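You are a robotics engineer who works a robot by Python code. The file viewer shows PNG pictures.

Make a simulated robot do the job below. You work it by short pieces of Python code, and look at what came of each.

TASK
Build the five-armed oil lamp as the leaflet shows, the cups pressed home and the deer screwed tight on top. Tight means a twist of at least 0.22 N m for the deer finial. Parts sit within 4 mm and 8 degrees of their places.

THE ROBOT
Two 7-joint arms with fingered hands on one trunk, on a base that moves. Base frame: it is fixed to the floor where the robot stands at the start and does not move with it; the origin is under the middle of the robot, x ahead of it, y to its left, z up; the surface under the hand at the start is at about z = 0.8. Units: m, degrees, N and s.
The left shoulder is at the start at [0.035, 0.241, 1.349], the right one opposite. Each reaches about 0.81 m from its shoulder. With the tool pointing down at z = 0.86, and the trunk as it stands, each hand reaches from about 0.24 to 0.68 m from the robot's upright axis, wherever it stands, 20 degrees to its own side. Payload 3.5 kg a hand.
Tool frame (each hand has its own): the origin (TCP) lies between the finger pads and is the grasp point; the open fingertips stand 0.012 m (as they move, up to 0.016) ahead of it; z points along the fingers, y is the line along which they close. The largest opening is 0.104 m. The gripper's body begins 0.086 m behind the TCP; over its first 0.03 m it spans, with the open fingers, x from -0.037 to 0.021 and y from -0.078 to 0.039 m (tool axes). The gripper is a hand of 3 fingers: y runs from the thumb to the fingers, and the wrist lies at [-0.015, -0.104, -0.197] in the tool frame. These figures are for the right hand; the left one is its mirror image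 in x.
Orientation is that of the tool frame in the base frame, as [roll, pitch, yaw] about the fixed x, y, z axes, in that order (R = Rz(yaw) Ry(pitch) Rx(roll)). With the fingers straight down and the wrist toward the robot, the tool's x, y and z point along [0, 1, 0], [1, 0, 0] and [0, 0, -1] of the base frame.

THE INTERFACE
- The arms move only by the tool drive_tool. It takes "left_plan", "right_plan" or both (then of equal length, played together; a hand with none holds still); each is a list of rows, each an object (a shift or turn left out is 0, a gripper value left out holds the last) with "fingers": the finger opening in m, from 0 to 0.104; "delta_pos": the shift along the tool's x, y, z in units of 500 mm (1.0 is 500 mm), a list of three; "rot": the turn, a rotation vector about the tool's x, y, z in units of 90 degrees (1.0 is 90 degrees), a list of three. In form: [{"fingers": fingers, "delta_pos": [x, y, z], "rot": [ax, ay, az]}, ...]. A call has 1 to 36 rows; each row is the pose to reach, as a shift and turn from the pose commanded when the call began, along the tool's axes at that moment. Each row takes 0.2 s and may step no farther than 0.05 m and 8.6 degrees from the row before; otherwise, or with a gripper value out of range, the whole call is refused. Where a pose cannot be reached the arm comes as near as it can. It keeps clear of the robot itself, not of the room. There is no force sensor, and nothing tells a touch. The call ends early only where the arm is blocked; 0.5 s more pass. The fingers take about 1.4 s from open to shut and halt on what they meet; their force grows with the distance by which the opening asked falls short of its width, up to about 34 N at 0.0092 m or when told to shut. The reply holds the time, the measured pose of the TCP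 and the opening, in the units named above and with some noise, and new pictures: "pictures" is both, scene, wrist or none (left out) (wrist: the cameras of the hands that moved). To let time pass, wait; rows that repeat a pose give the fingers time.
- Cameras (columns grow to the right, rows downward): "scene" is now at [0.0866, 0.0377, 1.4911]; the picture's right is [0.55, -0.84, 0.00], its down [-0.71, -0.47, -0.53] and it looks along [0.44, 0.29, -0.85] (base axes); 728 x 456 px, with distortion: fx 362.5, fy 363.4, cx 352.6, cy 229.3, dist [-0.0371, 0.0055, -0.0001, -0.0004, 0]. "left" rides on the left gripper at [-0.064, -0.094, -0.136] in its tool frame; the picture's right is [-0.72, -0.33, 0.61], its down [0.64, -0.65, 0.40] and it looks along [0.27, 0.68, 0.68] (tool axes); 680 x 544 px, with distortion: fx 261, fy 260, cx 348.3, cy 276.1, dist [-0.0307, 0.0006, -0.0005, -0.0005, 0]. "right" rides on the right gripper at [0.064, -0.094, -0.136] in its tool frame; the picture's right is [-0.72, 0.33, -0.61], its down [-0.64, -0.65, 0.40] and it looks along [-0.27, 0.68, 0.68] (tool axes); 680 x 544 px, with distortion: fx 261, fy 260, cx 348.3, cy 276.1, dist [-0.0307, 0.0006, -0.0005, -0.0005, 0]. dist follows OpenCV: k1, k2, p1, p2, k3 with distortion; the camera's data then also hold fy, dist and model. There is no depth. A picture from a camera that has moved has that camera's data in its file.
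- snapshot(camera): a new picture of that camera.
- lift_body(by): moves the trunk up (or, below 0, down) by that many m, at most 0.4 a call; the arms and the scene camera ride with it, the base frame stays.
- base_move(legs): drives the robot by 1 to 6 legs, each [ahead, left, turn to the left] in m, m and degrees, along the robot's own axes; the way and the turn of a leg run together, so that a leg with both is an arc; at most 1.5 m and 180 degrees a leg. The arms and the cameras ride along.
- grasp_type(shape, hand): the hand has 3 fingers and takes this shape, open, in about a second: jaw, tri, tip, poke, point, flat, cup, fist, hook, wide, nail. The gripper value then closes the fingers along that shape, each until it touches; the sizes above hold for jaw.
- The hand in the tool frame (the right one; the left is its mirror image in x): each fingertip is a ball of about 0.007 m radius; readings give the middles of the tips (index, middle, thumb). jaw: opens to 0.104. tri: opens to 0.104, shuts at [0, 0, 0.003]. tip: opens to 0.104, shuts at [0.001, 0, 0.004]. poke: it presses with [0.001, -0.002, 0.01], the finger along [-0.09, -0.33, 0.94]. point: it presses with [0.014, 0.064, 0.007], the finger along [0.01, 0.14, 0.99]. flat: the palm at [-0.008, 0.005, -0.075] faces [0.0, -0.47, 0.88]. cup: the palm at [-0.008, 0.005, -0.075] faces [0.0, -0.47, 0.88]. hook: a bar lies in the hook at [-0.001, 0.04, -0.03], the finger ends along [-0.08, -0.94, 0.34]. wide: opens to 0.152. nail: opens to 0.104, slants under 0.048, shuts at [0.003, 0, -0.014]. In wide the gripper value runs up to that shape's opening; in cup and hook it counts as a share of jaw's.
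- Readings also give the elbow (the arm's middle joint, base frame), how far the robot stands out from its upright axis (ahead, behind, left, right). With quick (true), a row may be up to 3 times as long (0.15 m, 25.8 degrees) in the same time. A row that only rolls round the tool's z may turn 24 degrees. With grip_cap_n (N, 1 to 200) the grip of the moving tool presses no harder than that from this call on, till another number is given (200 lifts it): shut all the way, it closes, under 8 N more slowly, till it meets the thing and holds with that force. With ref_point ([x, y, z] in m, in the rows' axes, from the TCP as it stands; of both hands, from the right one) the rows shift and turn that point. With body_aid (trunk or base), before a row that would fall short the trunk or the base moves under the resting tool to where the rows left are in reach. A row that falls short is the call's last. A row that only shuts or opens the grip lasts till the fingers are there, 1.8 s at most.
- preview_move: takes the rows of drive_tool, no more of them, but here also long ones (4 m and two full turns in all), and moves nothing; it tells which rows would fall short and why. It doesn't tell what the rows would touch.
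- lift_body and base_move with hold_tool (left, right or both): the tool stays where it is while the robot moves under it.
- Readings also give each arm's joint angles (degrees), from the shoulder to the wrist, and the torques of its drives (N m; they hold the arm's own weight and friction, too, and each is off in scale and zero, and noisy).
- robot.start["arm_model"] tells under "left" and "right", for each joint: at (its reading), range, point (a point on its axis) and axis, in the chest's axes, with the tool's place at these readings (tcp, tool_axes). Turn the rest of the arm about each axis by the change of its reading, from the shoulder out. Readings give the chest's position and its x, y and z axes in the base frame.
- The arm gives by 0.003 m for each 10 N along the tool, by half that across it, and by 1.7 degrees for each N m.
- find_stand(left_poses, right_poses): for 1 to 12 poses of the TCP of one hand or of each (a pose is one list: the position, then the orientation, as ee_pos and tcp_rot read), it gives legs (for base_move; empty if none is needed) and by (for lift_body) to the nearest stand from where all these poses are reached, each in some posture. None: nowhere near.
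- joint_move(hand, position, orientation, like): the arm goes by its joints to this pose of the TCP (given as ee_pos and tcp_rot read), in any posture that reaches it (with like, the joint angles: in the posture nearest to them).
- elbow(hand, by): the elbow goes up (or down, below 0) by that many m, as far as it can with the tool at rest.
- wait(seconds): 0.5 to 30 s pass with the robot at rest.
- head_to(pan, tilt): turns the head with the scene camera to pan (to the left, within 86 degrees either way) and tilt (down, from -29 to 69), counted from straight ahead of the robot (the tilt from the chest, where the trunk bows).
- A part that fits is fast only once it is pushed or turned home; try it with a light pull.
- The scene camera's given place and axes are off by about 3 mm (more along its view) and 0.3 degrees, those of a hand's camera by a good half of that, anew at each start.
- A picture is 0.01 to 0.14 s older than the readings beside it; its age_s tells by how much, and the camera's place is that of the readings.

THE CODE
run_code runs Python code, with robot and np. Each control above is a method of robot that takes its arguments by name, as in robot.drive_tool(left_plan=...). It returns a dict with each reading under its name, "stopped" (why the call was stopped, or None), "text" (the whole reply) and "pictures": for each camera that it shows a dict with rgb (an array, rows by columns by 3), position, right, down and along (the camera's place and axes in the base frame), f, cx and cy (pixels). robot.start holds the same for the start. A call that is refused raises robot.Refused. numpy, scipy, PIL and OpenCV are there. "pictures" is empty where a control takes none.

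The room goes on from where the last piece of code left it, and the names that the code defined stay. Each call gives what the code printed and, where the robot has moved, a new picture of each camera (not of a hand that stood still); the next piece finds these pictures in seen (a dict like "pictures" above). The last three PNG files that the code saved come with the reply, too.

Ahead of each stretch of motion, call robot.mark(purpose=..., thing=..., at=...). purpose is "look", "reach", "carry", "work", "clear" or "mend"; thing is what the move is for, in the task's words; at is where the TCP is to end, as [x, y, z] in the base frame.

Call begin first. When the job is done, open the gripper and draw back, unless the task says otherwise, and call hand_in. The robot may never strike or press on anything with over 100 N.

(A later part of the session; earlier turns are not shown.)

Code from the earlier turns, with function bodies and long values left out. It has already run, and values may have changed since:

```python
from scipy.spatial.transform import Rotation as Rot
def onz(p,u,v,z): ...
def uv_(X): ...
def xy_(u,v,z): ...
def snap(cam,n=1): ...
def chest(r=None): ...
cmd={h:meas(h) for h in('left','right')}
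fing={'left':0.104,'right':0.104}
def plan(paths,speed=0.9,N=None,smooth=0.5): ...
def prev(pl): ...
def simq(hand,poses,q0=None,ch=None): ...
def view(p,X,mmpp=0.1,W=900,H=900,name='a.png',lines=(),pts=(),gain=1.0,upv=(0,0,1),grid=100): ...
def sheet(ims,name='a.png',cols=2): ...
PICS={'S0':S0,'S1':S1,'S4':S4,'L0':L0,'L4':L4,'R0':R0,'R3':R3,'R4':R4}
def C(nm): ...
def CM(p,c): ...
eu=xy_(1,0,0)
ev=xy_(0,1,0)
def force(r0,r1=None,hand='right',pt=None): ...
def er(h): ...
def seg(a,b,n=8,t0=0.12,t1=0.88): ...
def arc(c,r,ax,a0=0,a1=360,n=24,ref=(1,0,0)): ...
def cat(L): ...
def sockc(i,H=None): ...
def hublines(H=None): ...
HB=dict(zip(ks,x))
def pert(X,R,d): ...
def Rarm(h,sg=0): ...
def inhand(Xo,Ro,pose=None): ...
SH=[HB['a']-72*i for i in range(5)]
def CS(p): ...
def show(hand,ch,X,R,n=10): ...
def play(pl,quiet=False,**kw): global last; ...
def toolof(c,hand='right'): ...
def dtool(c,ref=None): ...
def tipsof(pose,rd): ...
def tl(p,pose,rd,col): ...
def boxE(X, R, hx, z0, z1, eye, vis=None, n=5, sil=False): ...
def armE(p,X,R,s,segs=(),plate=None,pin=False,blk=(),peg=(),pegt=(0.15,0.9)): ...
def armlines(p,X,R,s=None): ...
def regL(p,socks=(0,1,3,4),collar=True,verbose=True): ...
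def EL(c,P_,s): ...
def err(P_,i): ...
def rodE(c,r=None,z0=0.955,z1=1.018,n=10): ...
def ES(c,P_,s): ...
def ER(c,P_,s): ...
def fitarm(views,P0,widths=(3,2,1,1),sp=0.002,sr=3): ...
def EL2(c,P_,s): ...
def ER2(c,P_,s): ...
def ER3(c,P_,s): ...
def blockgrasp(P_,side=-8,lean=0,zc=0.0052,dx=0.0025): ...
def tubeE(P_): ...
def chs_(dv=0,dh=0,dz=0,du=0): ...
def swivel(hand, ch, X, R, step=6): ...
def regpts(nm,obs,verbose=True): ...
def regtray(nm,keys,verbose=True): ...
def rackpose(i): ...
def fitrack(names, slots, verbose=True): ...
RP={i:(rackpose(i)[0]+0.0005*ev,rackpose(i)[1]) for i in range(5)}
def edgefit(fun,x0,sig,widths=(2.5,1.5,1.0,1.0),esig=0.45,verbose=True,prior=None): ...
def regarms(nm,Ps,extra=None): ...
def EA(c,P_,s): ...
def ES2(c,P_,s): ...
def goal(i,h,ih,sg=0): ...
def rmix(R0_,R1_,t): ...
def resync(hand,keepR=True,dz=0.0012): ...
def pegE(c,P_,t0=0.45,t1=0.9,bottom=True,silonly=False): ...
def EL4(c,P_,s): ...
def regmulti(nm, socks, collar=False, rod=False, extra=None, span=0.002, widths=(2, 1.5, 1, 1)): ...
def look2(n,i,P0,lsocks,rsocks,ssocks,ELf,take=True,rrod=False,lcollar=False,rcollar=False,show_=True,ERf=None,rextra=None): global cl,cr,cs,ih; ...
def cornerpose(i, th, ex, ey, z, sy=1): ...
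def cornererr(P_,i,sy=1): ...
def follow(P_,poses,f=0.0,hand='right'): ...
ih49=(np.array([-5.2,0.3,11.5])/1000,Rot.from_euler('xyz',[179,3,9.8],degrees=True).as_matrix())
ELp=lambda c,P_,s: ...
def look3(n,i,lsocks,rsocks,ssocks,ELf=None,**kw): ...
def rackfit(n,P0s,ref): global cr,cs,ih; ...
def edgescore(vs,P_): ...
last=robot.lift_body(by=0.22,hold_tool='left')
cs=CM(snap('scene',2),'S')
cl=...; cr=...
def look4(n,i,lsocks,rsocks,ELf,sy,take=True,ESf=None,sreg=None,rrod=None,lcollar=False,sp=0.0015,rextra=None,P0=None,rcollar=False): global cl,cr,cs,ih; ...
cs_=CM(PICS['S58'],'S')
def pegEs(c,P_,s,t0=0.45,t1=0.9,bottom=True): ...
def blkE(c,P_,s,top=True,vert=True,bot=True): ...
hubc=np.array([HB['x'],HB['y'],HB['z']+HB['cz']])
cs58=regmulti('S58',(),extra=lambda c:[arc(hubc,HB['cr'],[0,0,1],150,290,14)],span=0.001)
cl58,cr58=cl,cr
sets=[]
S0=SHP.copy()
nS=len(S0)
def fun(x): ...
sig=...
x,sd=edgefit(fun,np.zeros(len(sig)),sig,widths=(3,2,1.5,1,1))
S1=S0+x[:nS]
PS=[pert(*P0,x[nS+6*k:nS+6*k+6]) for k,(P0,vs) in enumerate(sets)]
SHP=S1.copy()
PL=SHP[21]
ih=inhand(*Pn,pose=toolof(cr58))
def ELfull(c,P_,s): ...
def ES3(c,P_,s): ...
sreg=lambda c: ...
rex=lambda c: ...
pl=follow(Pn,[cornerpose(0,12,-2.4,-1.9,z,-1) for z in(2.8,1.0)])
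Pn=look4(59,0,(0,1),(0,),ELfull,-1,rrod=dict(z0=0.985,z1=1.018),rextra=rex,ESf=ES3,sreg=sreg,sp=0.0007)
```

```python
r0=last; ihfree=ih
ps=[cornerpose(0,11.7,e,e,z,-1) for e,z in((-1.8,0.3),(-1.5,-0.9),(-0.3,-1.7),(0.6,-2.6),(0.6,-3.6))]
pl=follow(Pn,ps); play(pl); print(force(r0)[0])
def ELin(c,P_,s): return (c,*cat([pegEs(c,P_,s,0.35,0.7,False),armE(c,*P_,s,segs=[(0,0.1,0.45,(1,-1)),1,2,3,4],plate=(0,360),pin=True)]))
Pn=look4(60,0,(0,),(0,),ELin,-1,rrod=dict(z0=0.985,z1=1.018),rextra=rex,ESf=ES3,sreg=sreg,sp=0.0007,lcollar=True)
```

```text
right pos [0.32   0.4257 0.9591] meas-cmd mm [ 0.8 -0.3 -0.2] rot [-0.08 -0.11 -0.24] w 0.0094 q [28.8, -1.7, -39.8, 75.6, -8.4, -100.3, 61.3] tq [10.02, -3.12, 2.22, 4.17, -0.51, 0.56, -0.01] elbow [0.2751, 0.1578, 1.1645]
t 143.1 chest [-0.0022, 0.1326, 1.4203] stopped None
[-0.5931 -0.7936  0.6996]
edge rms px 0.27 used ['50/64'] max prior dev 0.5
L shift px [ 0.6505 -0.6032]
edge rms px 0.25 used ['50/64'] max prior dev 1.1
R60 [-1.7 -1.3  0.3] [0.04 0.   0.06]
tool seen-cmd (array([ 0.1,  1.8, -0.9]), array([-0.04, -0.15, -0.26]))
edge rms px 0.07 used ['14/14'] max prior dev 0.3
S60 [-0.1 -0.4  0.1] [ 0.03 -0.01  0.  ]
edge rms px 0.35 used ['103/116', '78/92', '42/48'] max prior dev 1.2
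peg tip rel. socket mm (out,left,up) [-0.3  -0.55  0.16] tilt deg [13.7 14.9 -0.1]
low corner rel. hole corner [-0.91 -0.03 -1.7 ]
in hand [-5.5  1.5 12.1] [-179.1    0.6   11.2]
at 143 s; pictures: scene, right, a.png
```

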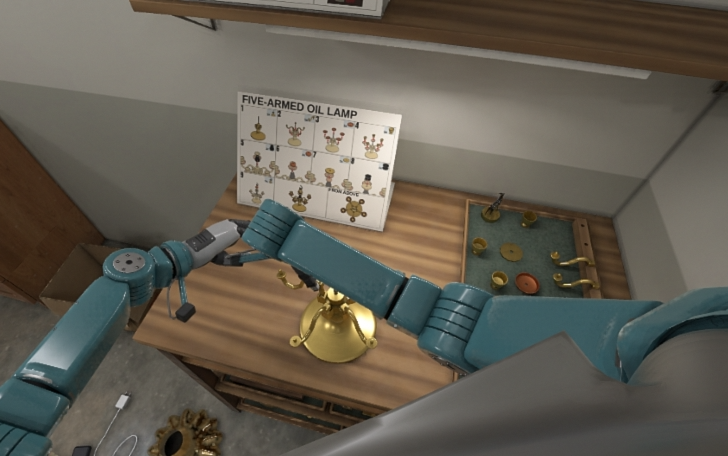

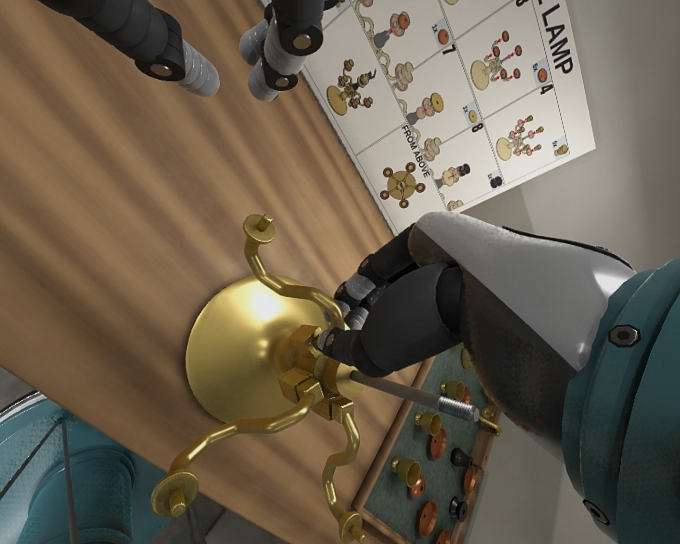

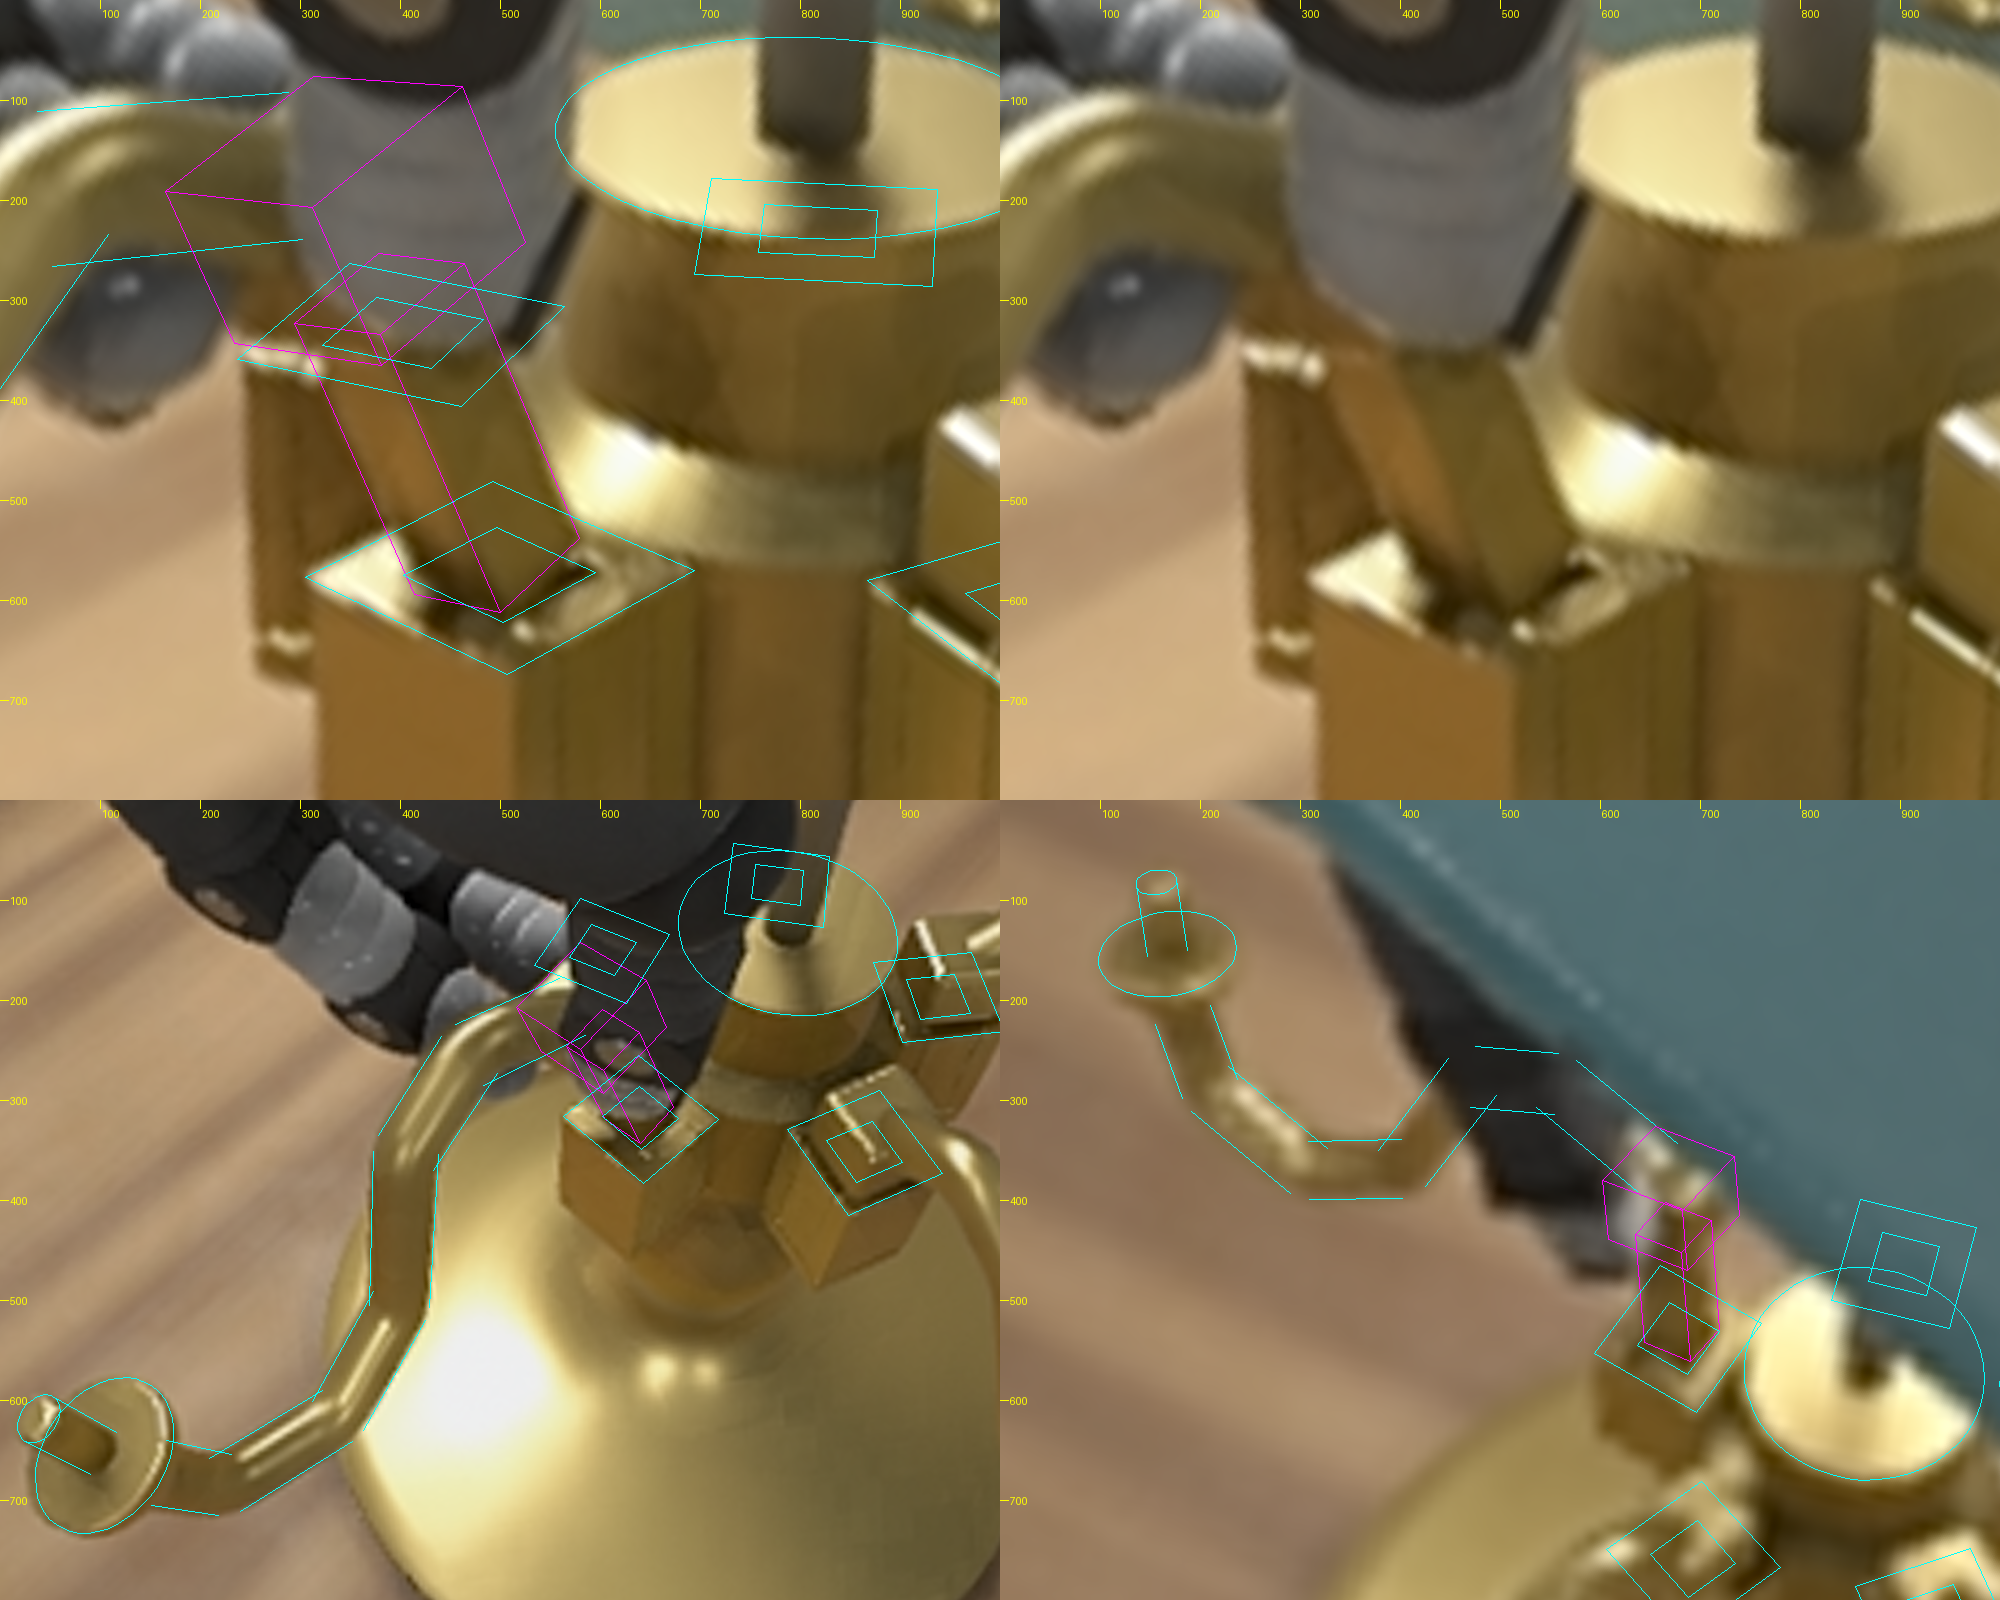

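```python
T=toolof(cr); P0=(T[0]+T[1]@ihfree[0],T[1]@ihfree[1]); Pm=(Pn[0]*0.6+P0[0]*0.4,rmix(Pn[1],P0[1],0.4)); cornererr(Pm,0,-1)
ps=[cornerpose(0,th,e,e,z,-1) for th,e,z in((12,0.3,-3.2),(10,0.2,-4.4),(7,0,-5.2),(4,-0.2,-6),(1.8,-0.4,-7.5))]+[(sockc(0)+[0,0,PL-z/1000]+0.0003*er(SH[0]),Rarm(SH[0],1.5)) for z in(10,12.5,14.5)]
pl=follow(Pm,ps); play(pl); print(force(r0)[0])
def ELt(c,P_,s): return (c,*armE(c,*P_,s,segs=[(0,0.1,0.45,(1,-1)),1,2,3,4],plate=(0,360),pin=True))
Pn=look4(61,0,(),(),ELt,-1,rrod=dict(z0=0.985,z1=1.018),rextra=lambda c:rex(c)+tubeE(PS[5])(c)+tubeE(PS[4])(c),sp=0.0007,lcollar=True)
```

```text
low corner rel. hole corner [-0.13  0.24 -1.89]
right pos [0.3139 0.4167 0.9456] meas-cmd mm [ 0.8 -0.3 -1.1] rot [-0.09  0.01  0.25] w 0.0093 q [17.7, 4.3, -46.1, 89.0, -21.0, -90.6, 72.2] tq [7.95, -2.53, 2.51, 4.46, -0.49, 0.45, -0.07] elbow [0.2695, 0.0938, 1.1363]
t 145.1 chest [-0.0021, 0.1329, 1.4202] stopped None
[-0.5681 -0.3377  0.8022]
edge rms px 0.28 used ['18/30'] max prior dev 0.8
L shift px [ 0.9378 -0.8536]
edge rms px 0.25 used ['106/166'] max prior dev 1.1
R61 [-1.5 -0.9  1.2] [-0.09  0.13 -0.03]
tool seen-cmd (array([ 0.2,  0.9, -3. ]), array([-0.3 , -0.17,  0.08]))
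edge rms px 0.36 used ['87/92', '78/92'] max prior dev 1.0
peg tip rel. socket mm (out,left,up) [ -0.67   0.11 -16.55] tilt deg [-0.7  0.7  0.2]
low corner rel. hole corner [ -1.01  -0.48 -16.55]
in hand [-4.8  1.4 11.6] [179.4   3.   11.4]
at 145 s; pictures: scene, right, a.png
```

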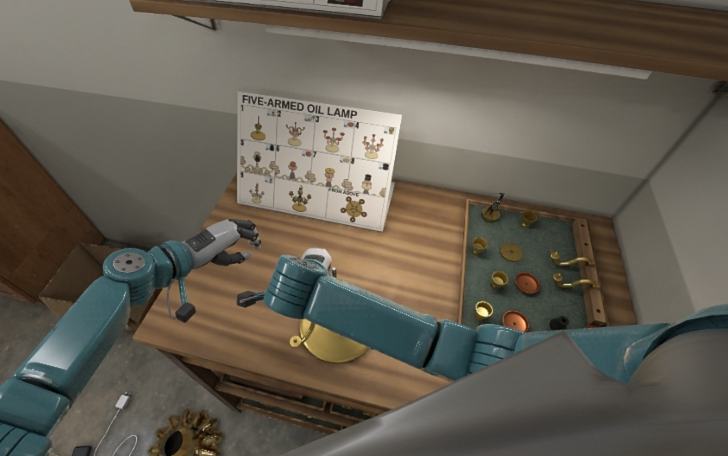

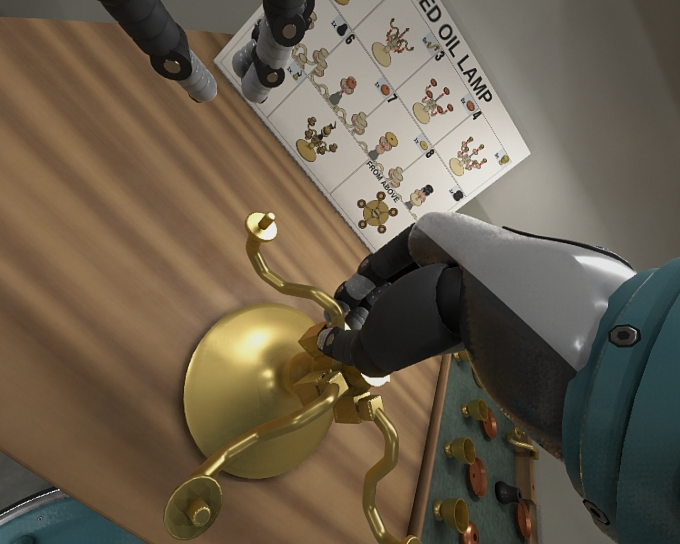

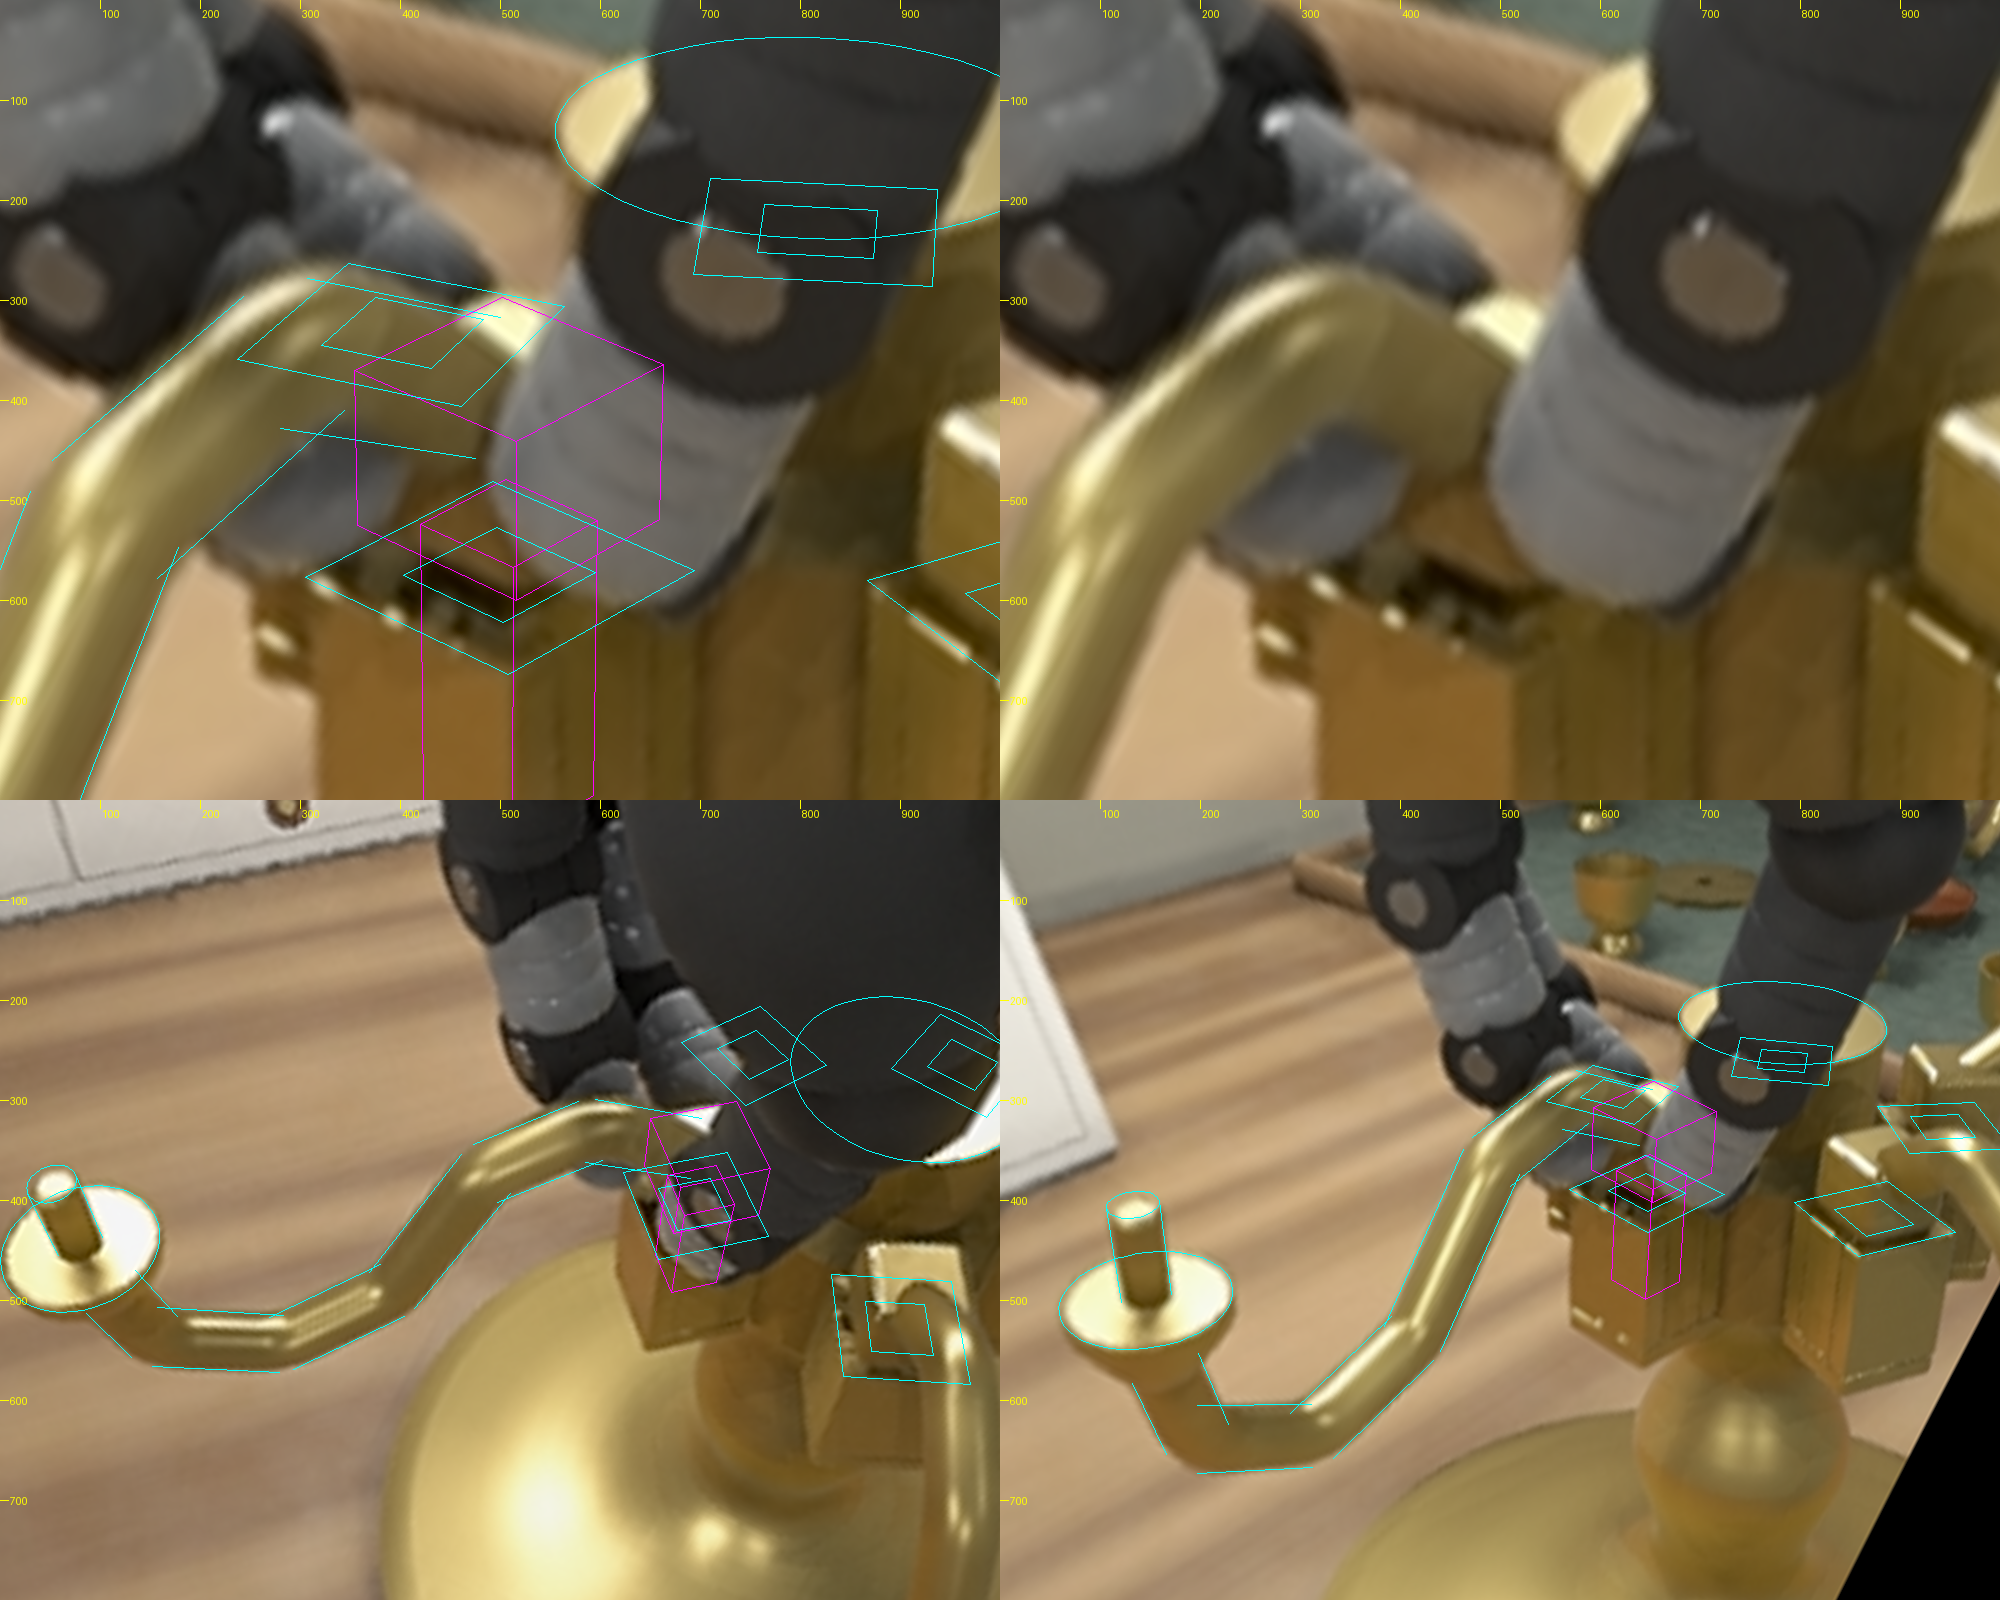

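```python
robot.mark(purpose='work',thing='third lamp arm',at=(cmd['right'][0]+[0,0,-0.0065]).tolist())
r1=last; X,R=cmd['right']
play(plan({'right':[(X+[0,0,-0.0065]+0.0004*er(SH[0]),R,0)]},N=2)); print(force(r1)[0])
Pn=look4(62,0,(),(),ELt,-1,rextra=lambda c:tubeE(PS[5])(c)+tubeE(PS[4])(c),sp=0.0007,lcollar=True)
RP[1]=(xy_(0.6433,-0.2987,0.8382),Rarm(109,4.5)); RP[2]=(xy_(0.7050,-0.2987,0.8382),Rarm(109,4.5))
for k in(1,2):
    for ln in(2,4): XG,RG=blockgrasp(RP[k],side=-5.5,lean=ln,zc=0.007); print(k,ln,show('right',chest(),XG,RG,12))
```

```text
right pos [0.3125 0.4166 0.942 ] meas-cmd mm [-0.5 -0.8  1.8] rot [-0.05 -0.08  0.25] w 0.0103 q [17.7, 4.0, -46.1, 88.0, -21.2, -89.8, 72.6] tq [7.23, -3.14, 2.02, 3.49, -0.21, 0.81, 0.05] elbow [0.2671, 0.0942, 1.1349]
t 145.7 chest [-0.0023, 0.1322, 1.4203] stopped None
[-0.131  -2.3976  4.0465]
edge rms px 0.20 used ['18/30'] max prior dev 0.6
L shift px [ 0.6589 -0.3802]
edge rms px 0.25 used ['86/136'] max prior dev 1.2
R62 [-1.8  1.3  1. ] [-0.1   0.14  0.02]
tool seen-cmd (array([ 0.3,  0.9, -0.8]), array([-0.36, -0.22,  0.09]))
edge rms px 0.34 used ['86/92', '79/92'] max prior dev 1.2
peg tip rel. socket mm (out,left,up) [ -0.57   0.4  -19.93] tilt deg [-0.1  1.5 -0.3]
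low corner rel. hole corner [ -0.94  -0.74 -20.02]
in hand [-4.8  1.3 10.8] [-179.9    2.3   11.9]
1 2 ('0.550', [[-9, 56, -21, 50, 21, -12, 54], [-8, 37, 23, 50, 38, -24, -8], [-1, 27, 45, 50, 32, -31, -31]])
1 4 ('0.549', [[-11, 54, -15, 51, 15, -11, 55], [-13, 45, 5, 51, 33, -15, 18], [-7, 32, 33, 51, 38, -24, -20]])
2 2 ('0.590', [])
2 4 ('0.588', [])
at 146 s; pictures: scene, right, a.png
```

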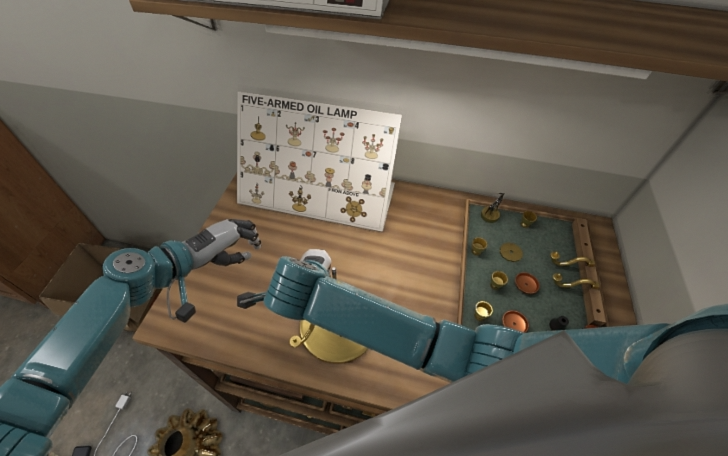

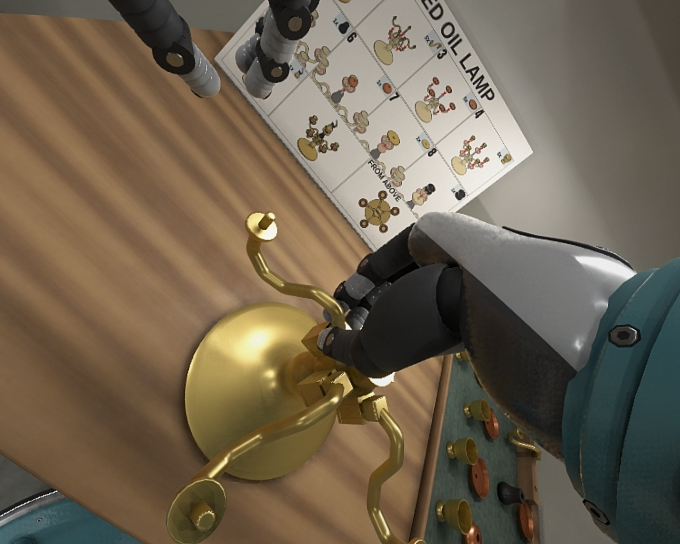

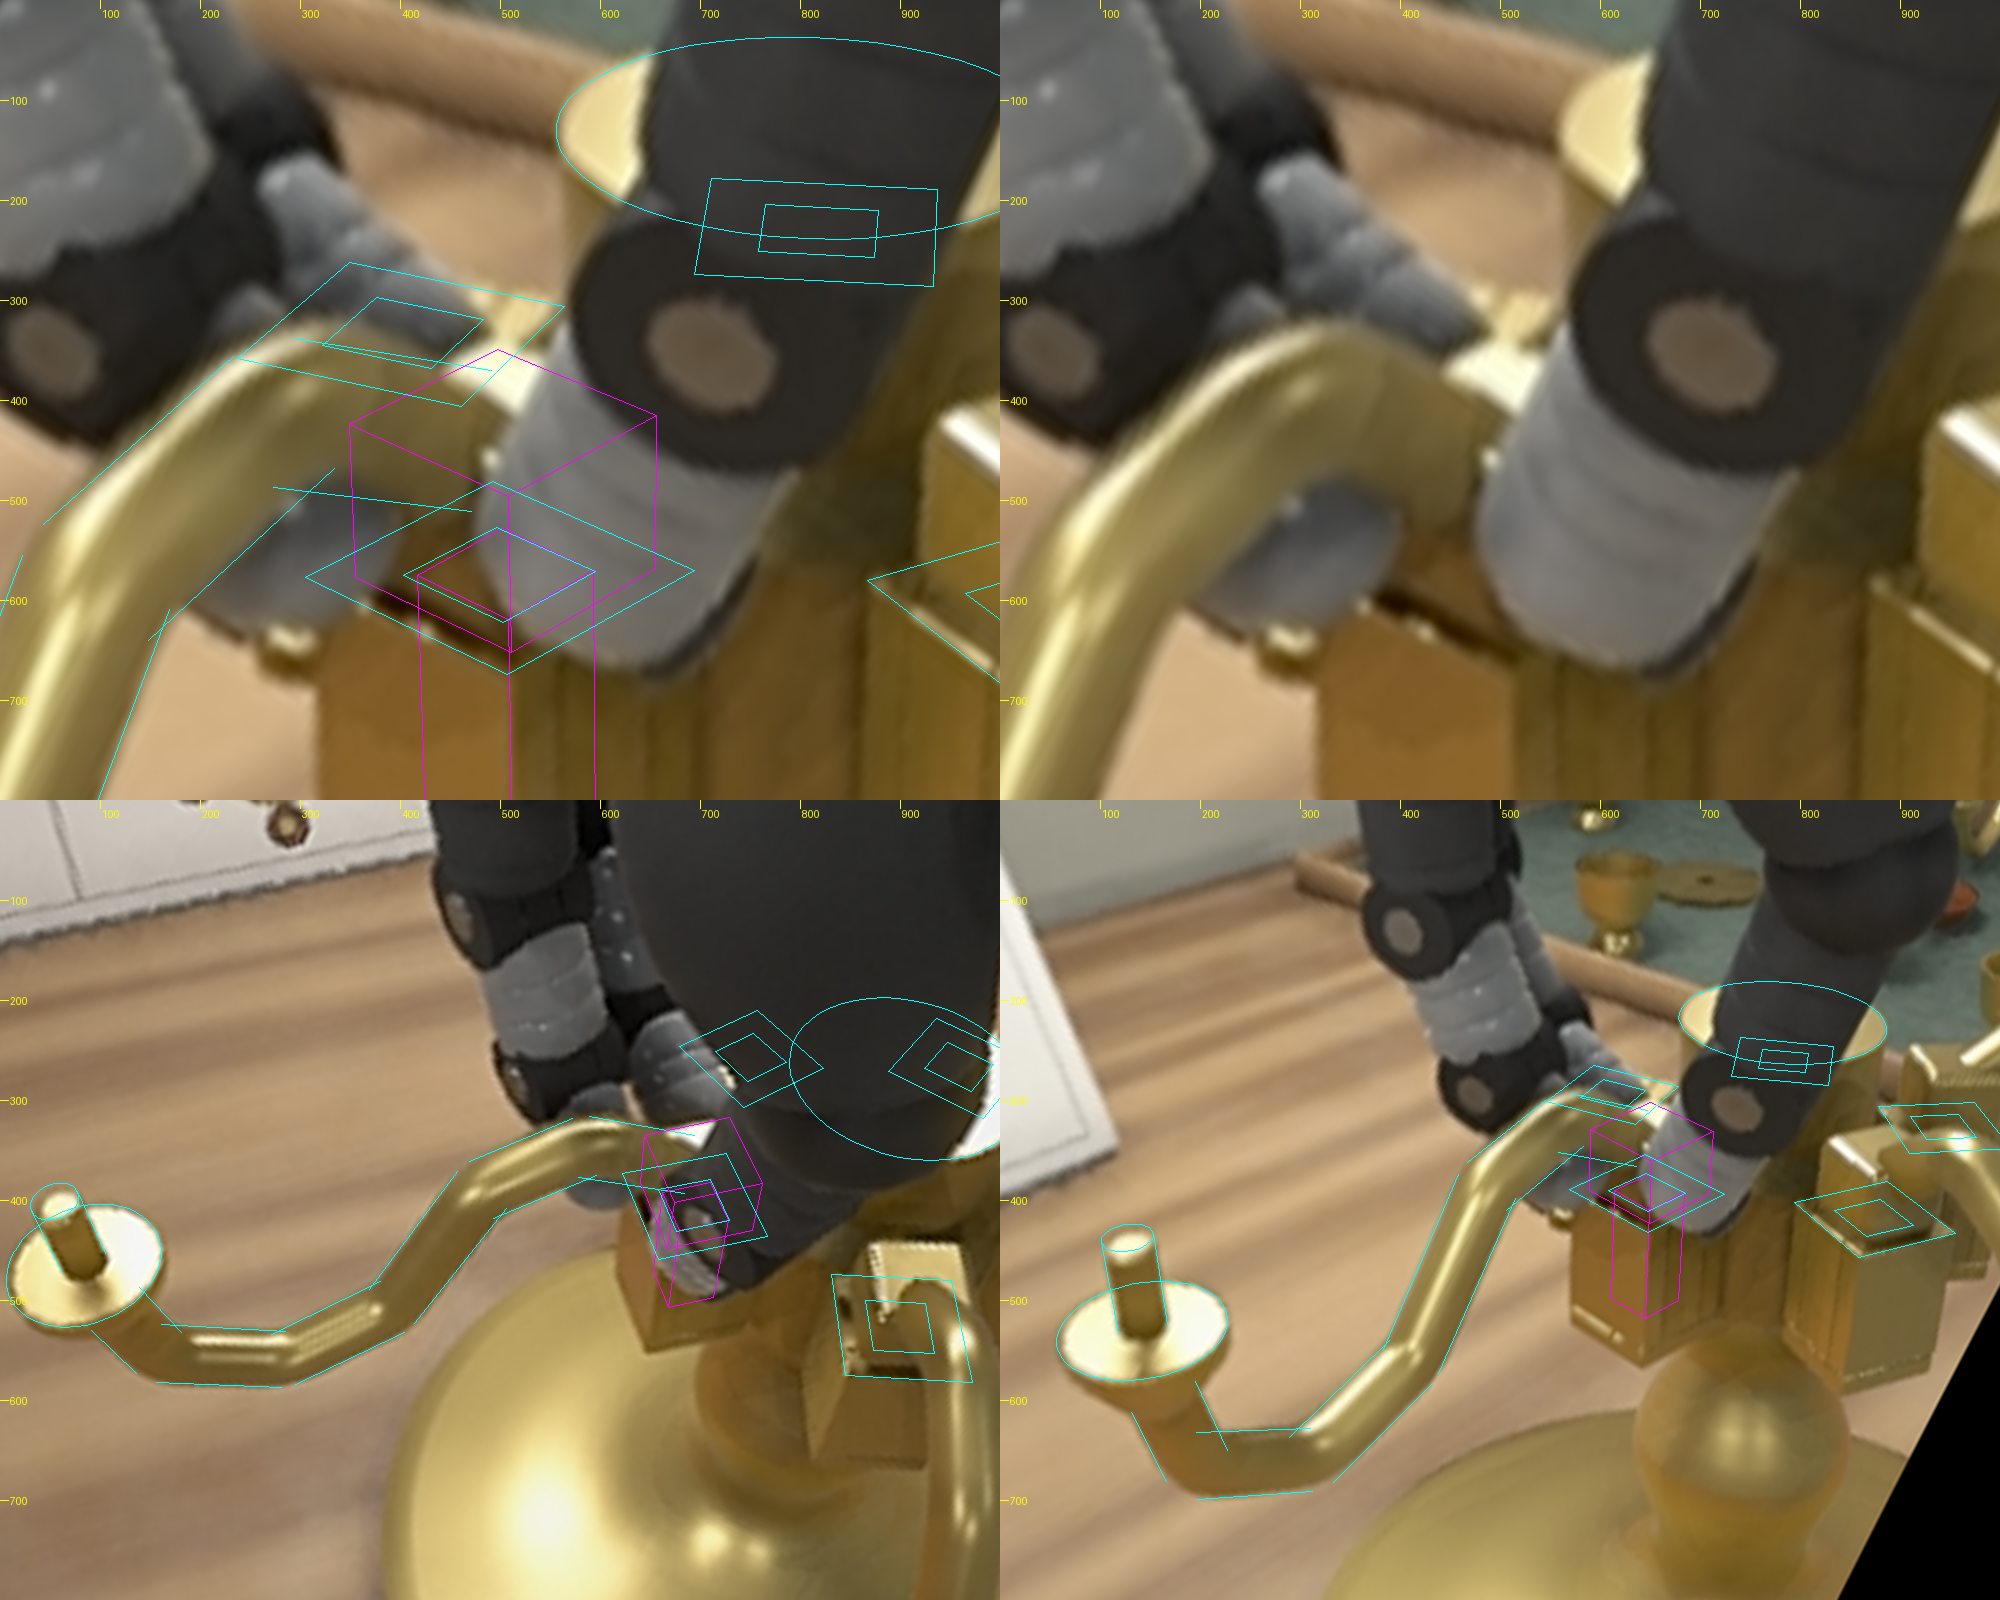

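```python
def release(i,w=0.022):
    X,R=cmd['right']; robot.mark(purpose='clear',thing=THING,at=(X+[0,0,0.11]).tolist())
    play({'right':[(X+[0,0,0.002],R,0.008),(X+[0,0,0.002],R,w-0.002),(X+[0,0,0.002],R,w)]},quiet=True); print('width',last['right_width'])
THING='third lamp arm'
XG,RG=blockgrasp(RP[1],side=-5.5,lean=3,zc=0.007)
X,R=cmd['right']; o=er(SH[0]); fs=fing['right']; fing['right']=0.022
wps=[(X+[0,0,0.035]+0.003*o,R,0.022),(X+[0,0,0.115]+0.016*o,R,0.024),(np.array([0.43,0.40,1.06]),rmix(R,RG,0.3),0.026),(np.array([0.62,0.14,1.0]),rmix(R,RG,0.8),0.026),(XG+[0,0,0.07]-0.004*eu,RG,0.026),(XG+[0,0,0.017],RG,0.026)]
pl=plan({'right':wps},speed=0.9,smooth=0.4); fing['right']=fs; r=prev(pl)
for (q,e,el),p in list(zip(simq('right',pl['right']),pl['right']))[::2]: print(p[0],q.round(0),e,uv_(el))
if 'every row' in r['text']:
    release(0); pl=plan({'right':wps},speed=0.9,smooth=0.4)
    play({'right':pl['right'][:6]},quiet=True) if False else None
    robot.mark(purpose='reach',thing='fourth lamp arm',at=XG.tolist()); play(pl)
    PICS['R63']=snap('right',5); PICS['L63']=snap('left',6); PICS['S63']=snap('scene',6)
    c=regarms('R63',[RP[1],RP[2]]);print(dtool(c)); T=toolof(c)
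    print('tips in arm frame',[(1000*RP[1][1].T@(t-RP[1][0])).round(1) for t in tipsof(T,last)])
    ims=[view(c,RP[i][0]+RP[i][1]@np.array([0.04,0,0]),0.13,1000,800,None,gain=1.5,lines=armlines(c,*RP[i])+tl(c,T,last,(255,255,0)))['im'] for i in (1,2)]
    sheet(ims,'a.png',2)
```

```text
21 rows; every row is in reach
right fingertips at the last pose, as now bent (base frame): [[0.711, -0.063, 0.86], [0.719, -0.077, 0.864], [0.695, -0.074, 0.862]]
[0.3128 0.4184 0.9513] [ 18.   4. -46.  90. -21. -91.  72.] 0 [0.2844 0.0041 1.1364]
[0.311  0.4279 1.0241] [  22.    2.  -44.   99.  -20. -103.   66.] 0 [0.297  0.0229 1.1454]
[0.3776 0.4143 1.0579] [  26.    8.  -38.  103.  -15. -106.   59.] 0 [0.3306 0.0055 1.1553]
[0.4516 0.3702 1.0531] [  23.   18.  -31.  106.   -9. -101.   55.] 0 [ 0.3499 -0.0477  1.1583]
[0.5034 0.2996 1.0368] [ 13.  29. -23. 112.  -3. -95.  54.] 0 [ 0.3452 -0.1219  1.1633]
[0.5551 0.2288 1.0205] [  3.  39. -13. 113.   4. -85.  53.] 0 [ 0.3347 -0.1892  1.1839]
[0.6065 0.1579 1.004 ] [ -8.  48.  -3. 108.  10. -72.  52.] 0 [ 0.3225 -0.2417  1.2139]
[0.6424 0.0813 0.9773] [-21.  52.   6. 101.  15. -57.  51.] 0 [ 0.3026 -0.2787  1.2409]
[0.6722 0.003  0.947 ] [-30.  54.  11.  90.  19. -41.  48.] 0 [ 0.2893 -0.2975  1.2587]
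[ 0.7001 -0.0672  0.905 ] [-28.  56.   5.  70.  26. -23.  42.] 0 [ 0.2991 -0.2942  1.2596]
[ 0.7041 -0.0696  0.8654] [-17.  53.  -4.  57.  27. -17.  38.] 0 [ 0.3131 -0.2686  1.2353]
width 0.0216
right pos [ 0.7041 -0.0716  0.8659] meas-cmd mm [-0.  -2.   0.5] rot [-0.1   0.28 -0.05] w 0.0257 q [-16.5, 53.1, -4.2, 56.4, 28.2, -16.3, 37.1] tq [1.35, 11.97, 5.26, 0.93, -0.11, 0.56, -0.03] elbow [0.3872, -0.1517, 1.2344]
t 152.0 chest [-0.0021, 0.1327, 1.4203] stopped None
edge rms px 0.30 used ['55/68', '47/68'] max prior dev 1.4
(array([ 0.8, -1.1, -0.1]), array([-0.13,  0.23, -0.  ]))
tips in arm frame [array([  6.2, -20.3,  23.7]), array([-10.8, -20.2,  25.3]), array([-0.1, 20.1, 23.7])]
at 152 s; pictures: scene, right, a.png
```

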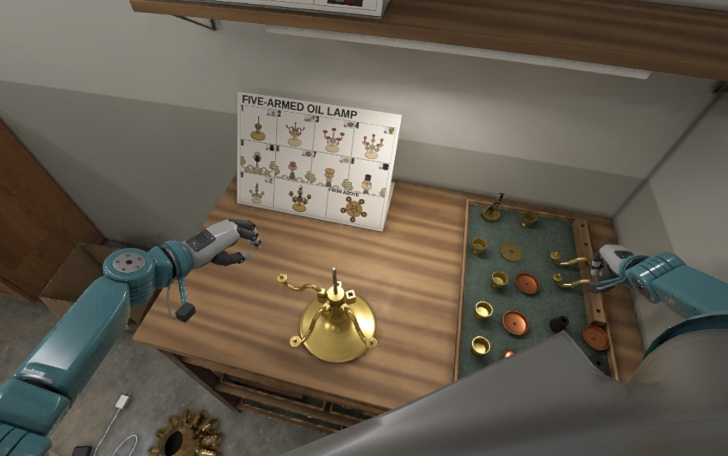

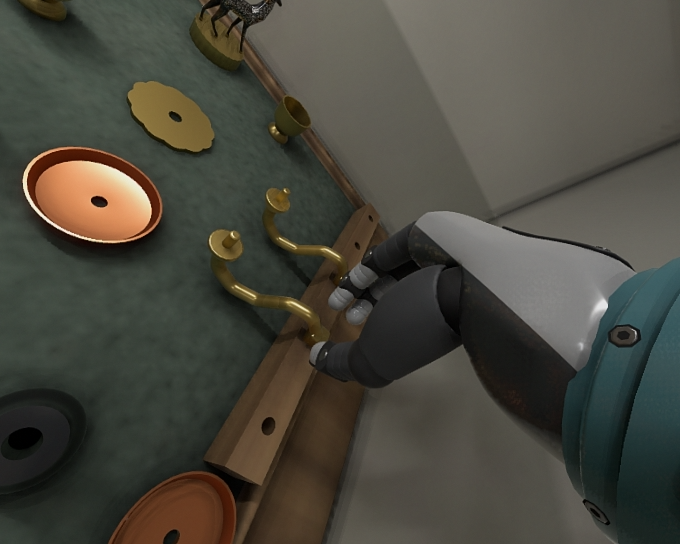

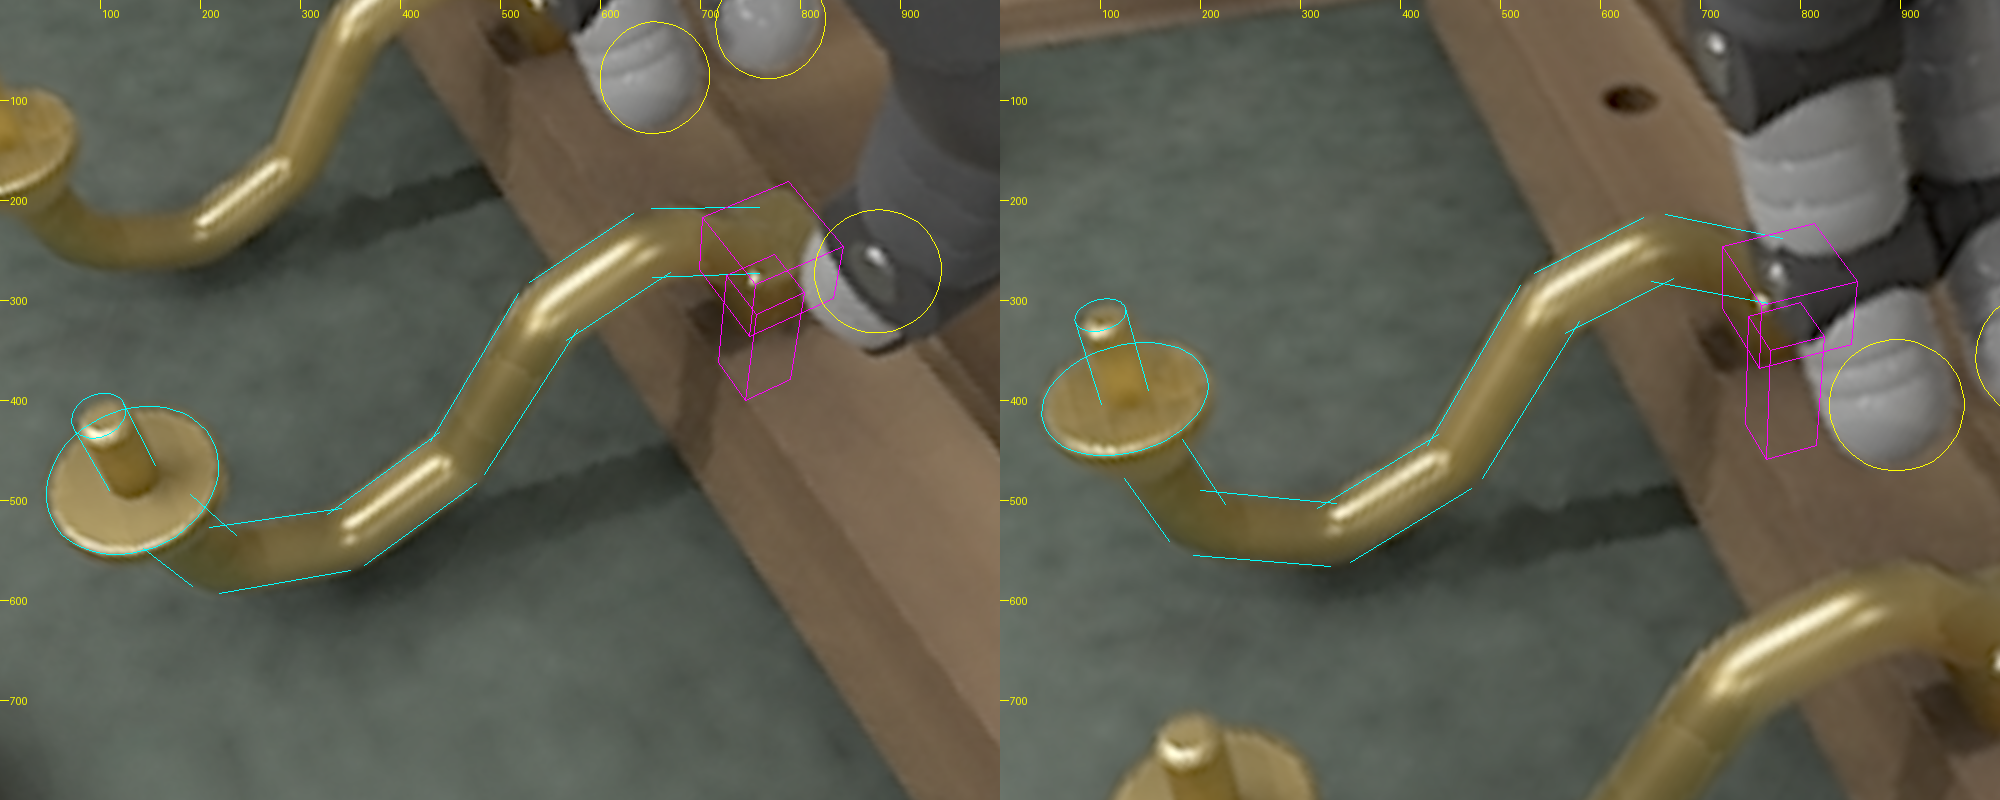

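```python
r0=last; X,R=cmd['right']; Xd=X+0.002*ev+[0,0,-0.0166]
pl=plan({'right':[(Xd,R,0.022)]},N=3); pl['right']+=[(Xd,R,0.0),(Xd,R,0.0)]
play(pl,grip_cap_n=12); print(force(r0)[0]); print(last['right_fingertips'])
Pn=rackfit(64,[(RP[1][0],Rarm(h,s)) for h,s in((109,4),(104,1),(99,1))],[RP[2]])
```

```text
right pos [ 0.7038 -0.0683  0.8486] meas-cmd mm [ 0.3 -0.6 -0.2] rot [-0.1   0.28 -0.05] w 0.008 q [-11.9, 51.2, -7.8, 50.7, 28.9, -13.6, 35.1] tq [1.75, 11.39, 4.0, -0.29, -0.02, 0.44, -0.11] elbow [0.3858, -0.1381, 1.225]
t 154.4 chest [-0.0024, 0.1329, 1.4203] stopped None
[-5.6937 -0.1973  9.6351]
[[0.0054, 0.0068, 0.0033], [-0.0114, 0.0116, 0.0039], [-0.0002, -0.0122, 0.0018]]
S64 [ 0.3 -0.5 -0.2] [ 0.03  0.04 -0.06] {'d1': [4.9, -6.0], 'd2': [-0.2, 0.2], 'disc': [-0.5, 0.5]}
edge rms px 0.21 used ['46/68'] max prior dev 0.4
(array([-0.1, -0.3, -0.5]), array([-0.12,  0.31,  0.05]))
edge rms px 0.31 used ['36/92', '43/68'] max prior dev 5.0
score 17.0 [ 0.6498 -0.2947  0.8369] [ -6.8  -2.4 118.8]
edge rms px 0.32 used ['73/92', '48/68'] max prior dev 0.6
score 23.9 [ 0.6437 -0.2993  0.8375] [ -2.    1.2 104.1]
edge rms px 0.29 used ['41/92', '31/68'] max prior dev 3.1
score 16.0 [ 0.6452 -0.3     0.842 ] [-2.8 10.2 94.8]
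in hand [-4.   0.2 11.8] [-178.4    8.5    5.5]
tips in arm frame [array([11.1, -5.5,  7. ]), array([ -5.1, -11.8,   9. ]), array([ 4. , 13. ,  9.1])]
at 154 s; pictures: scene, right, a.png
```

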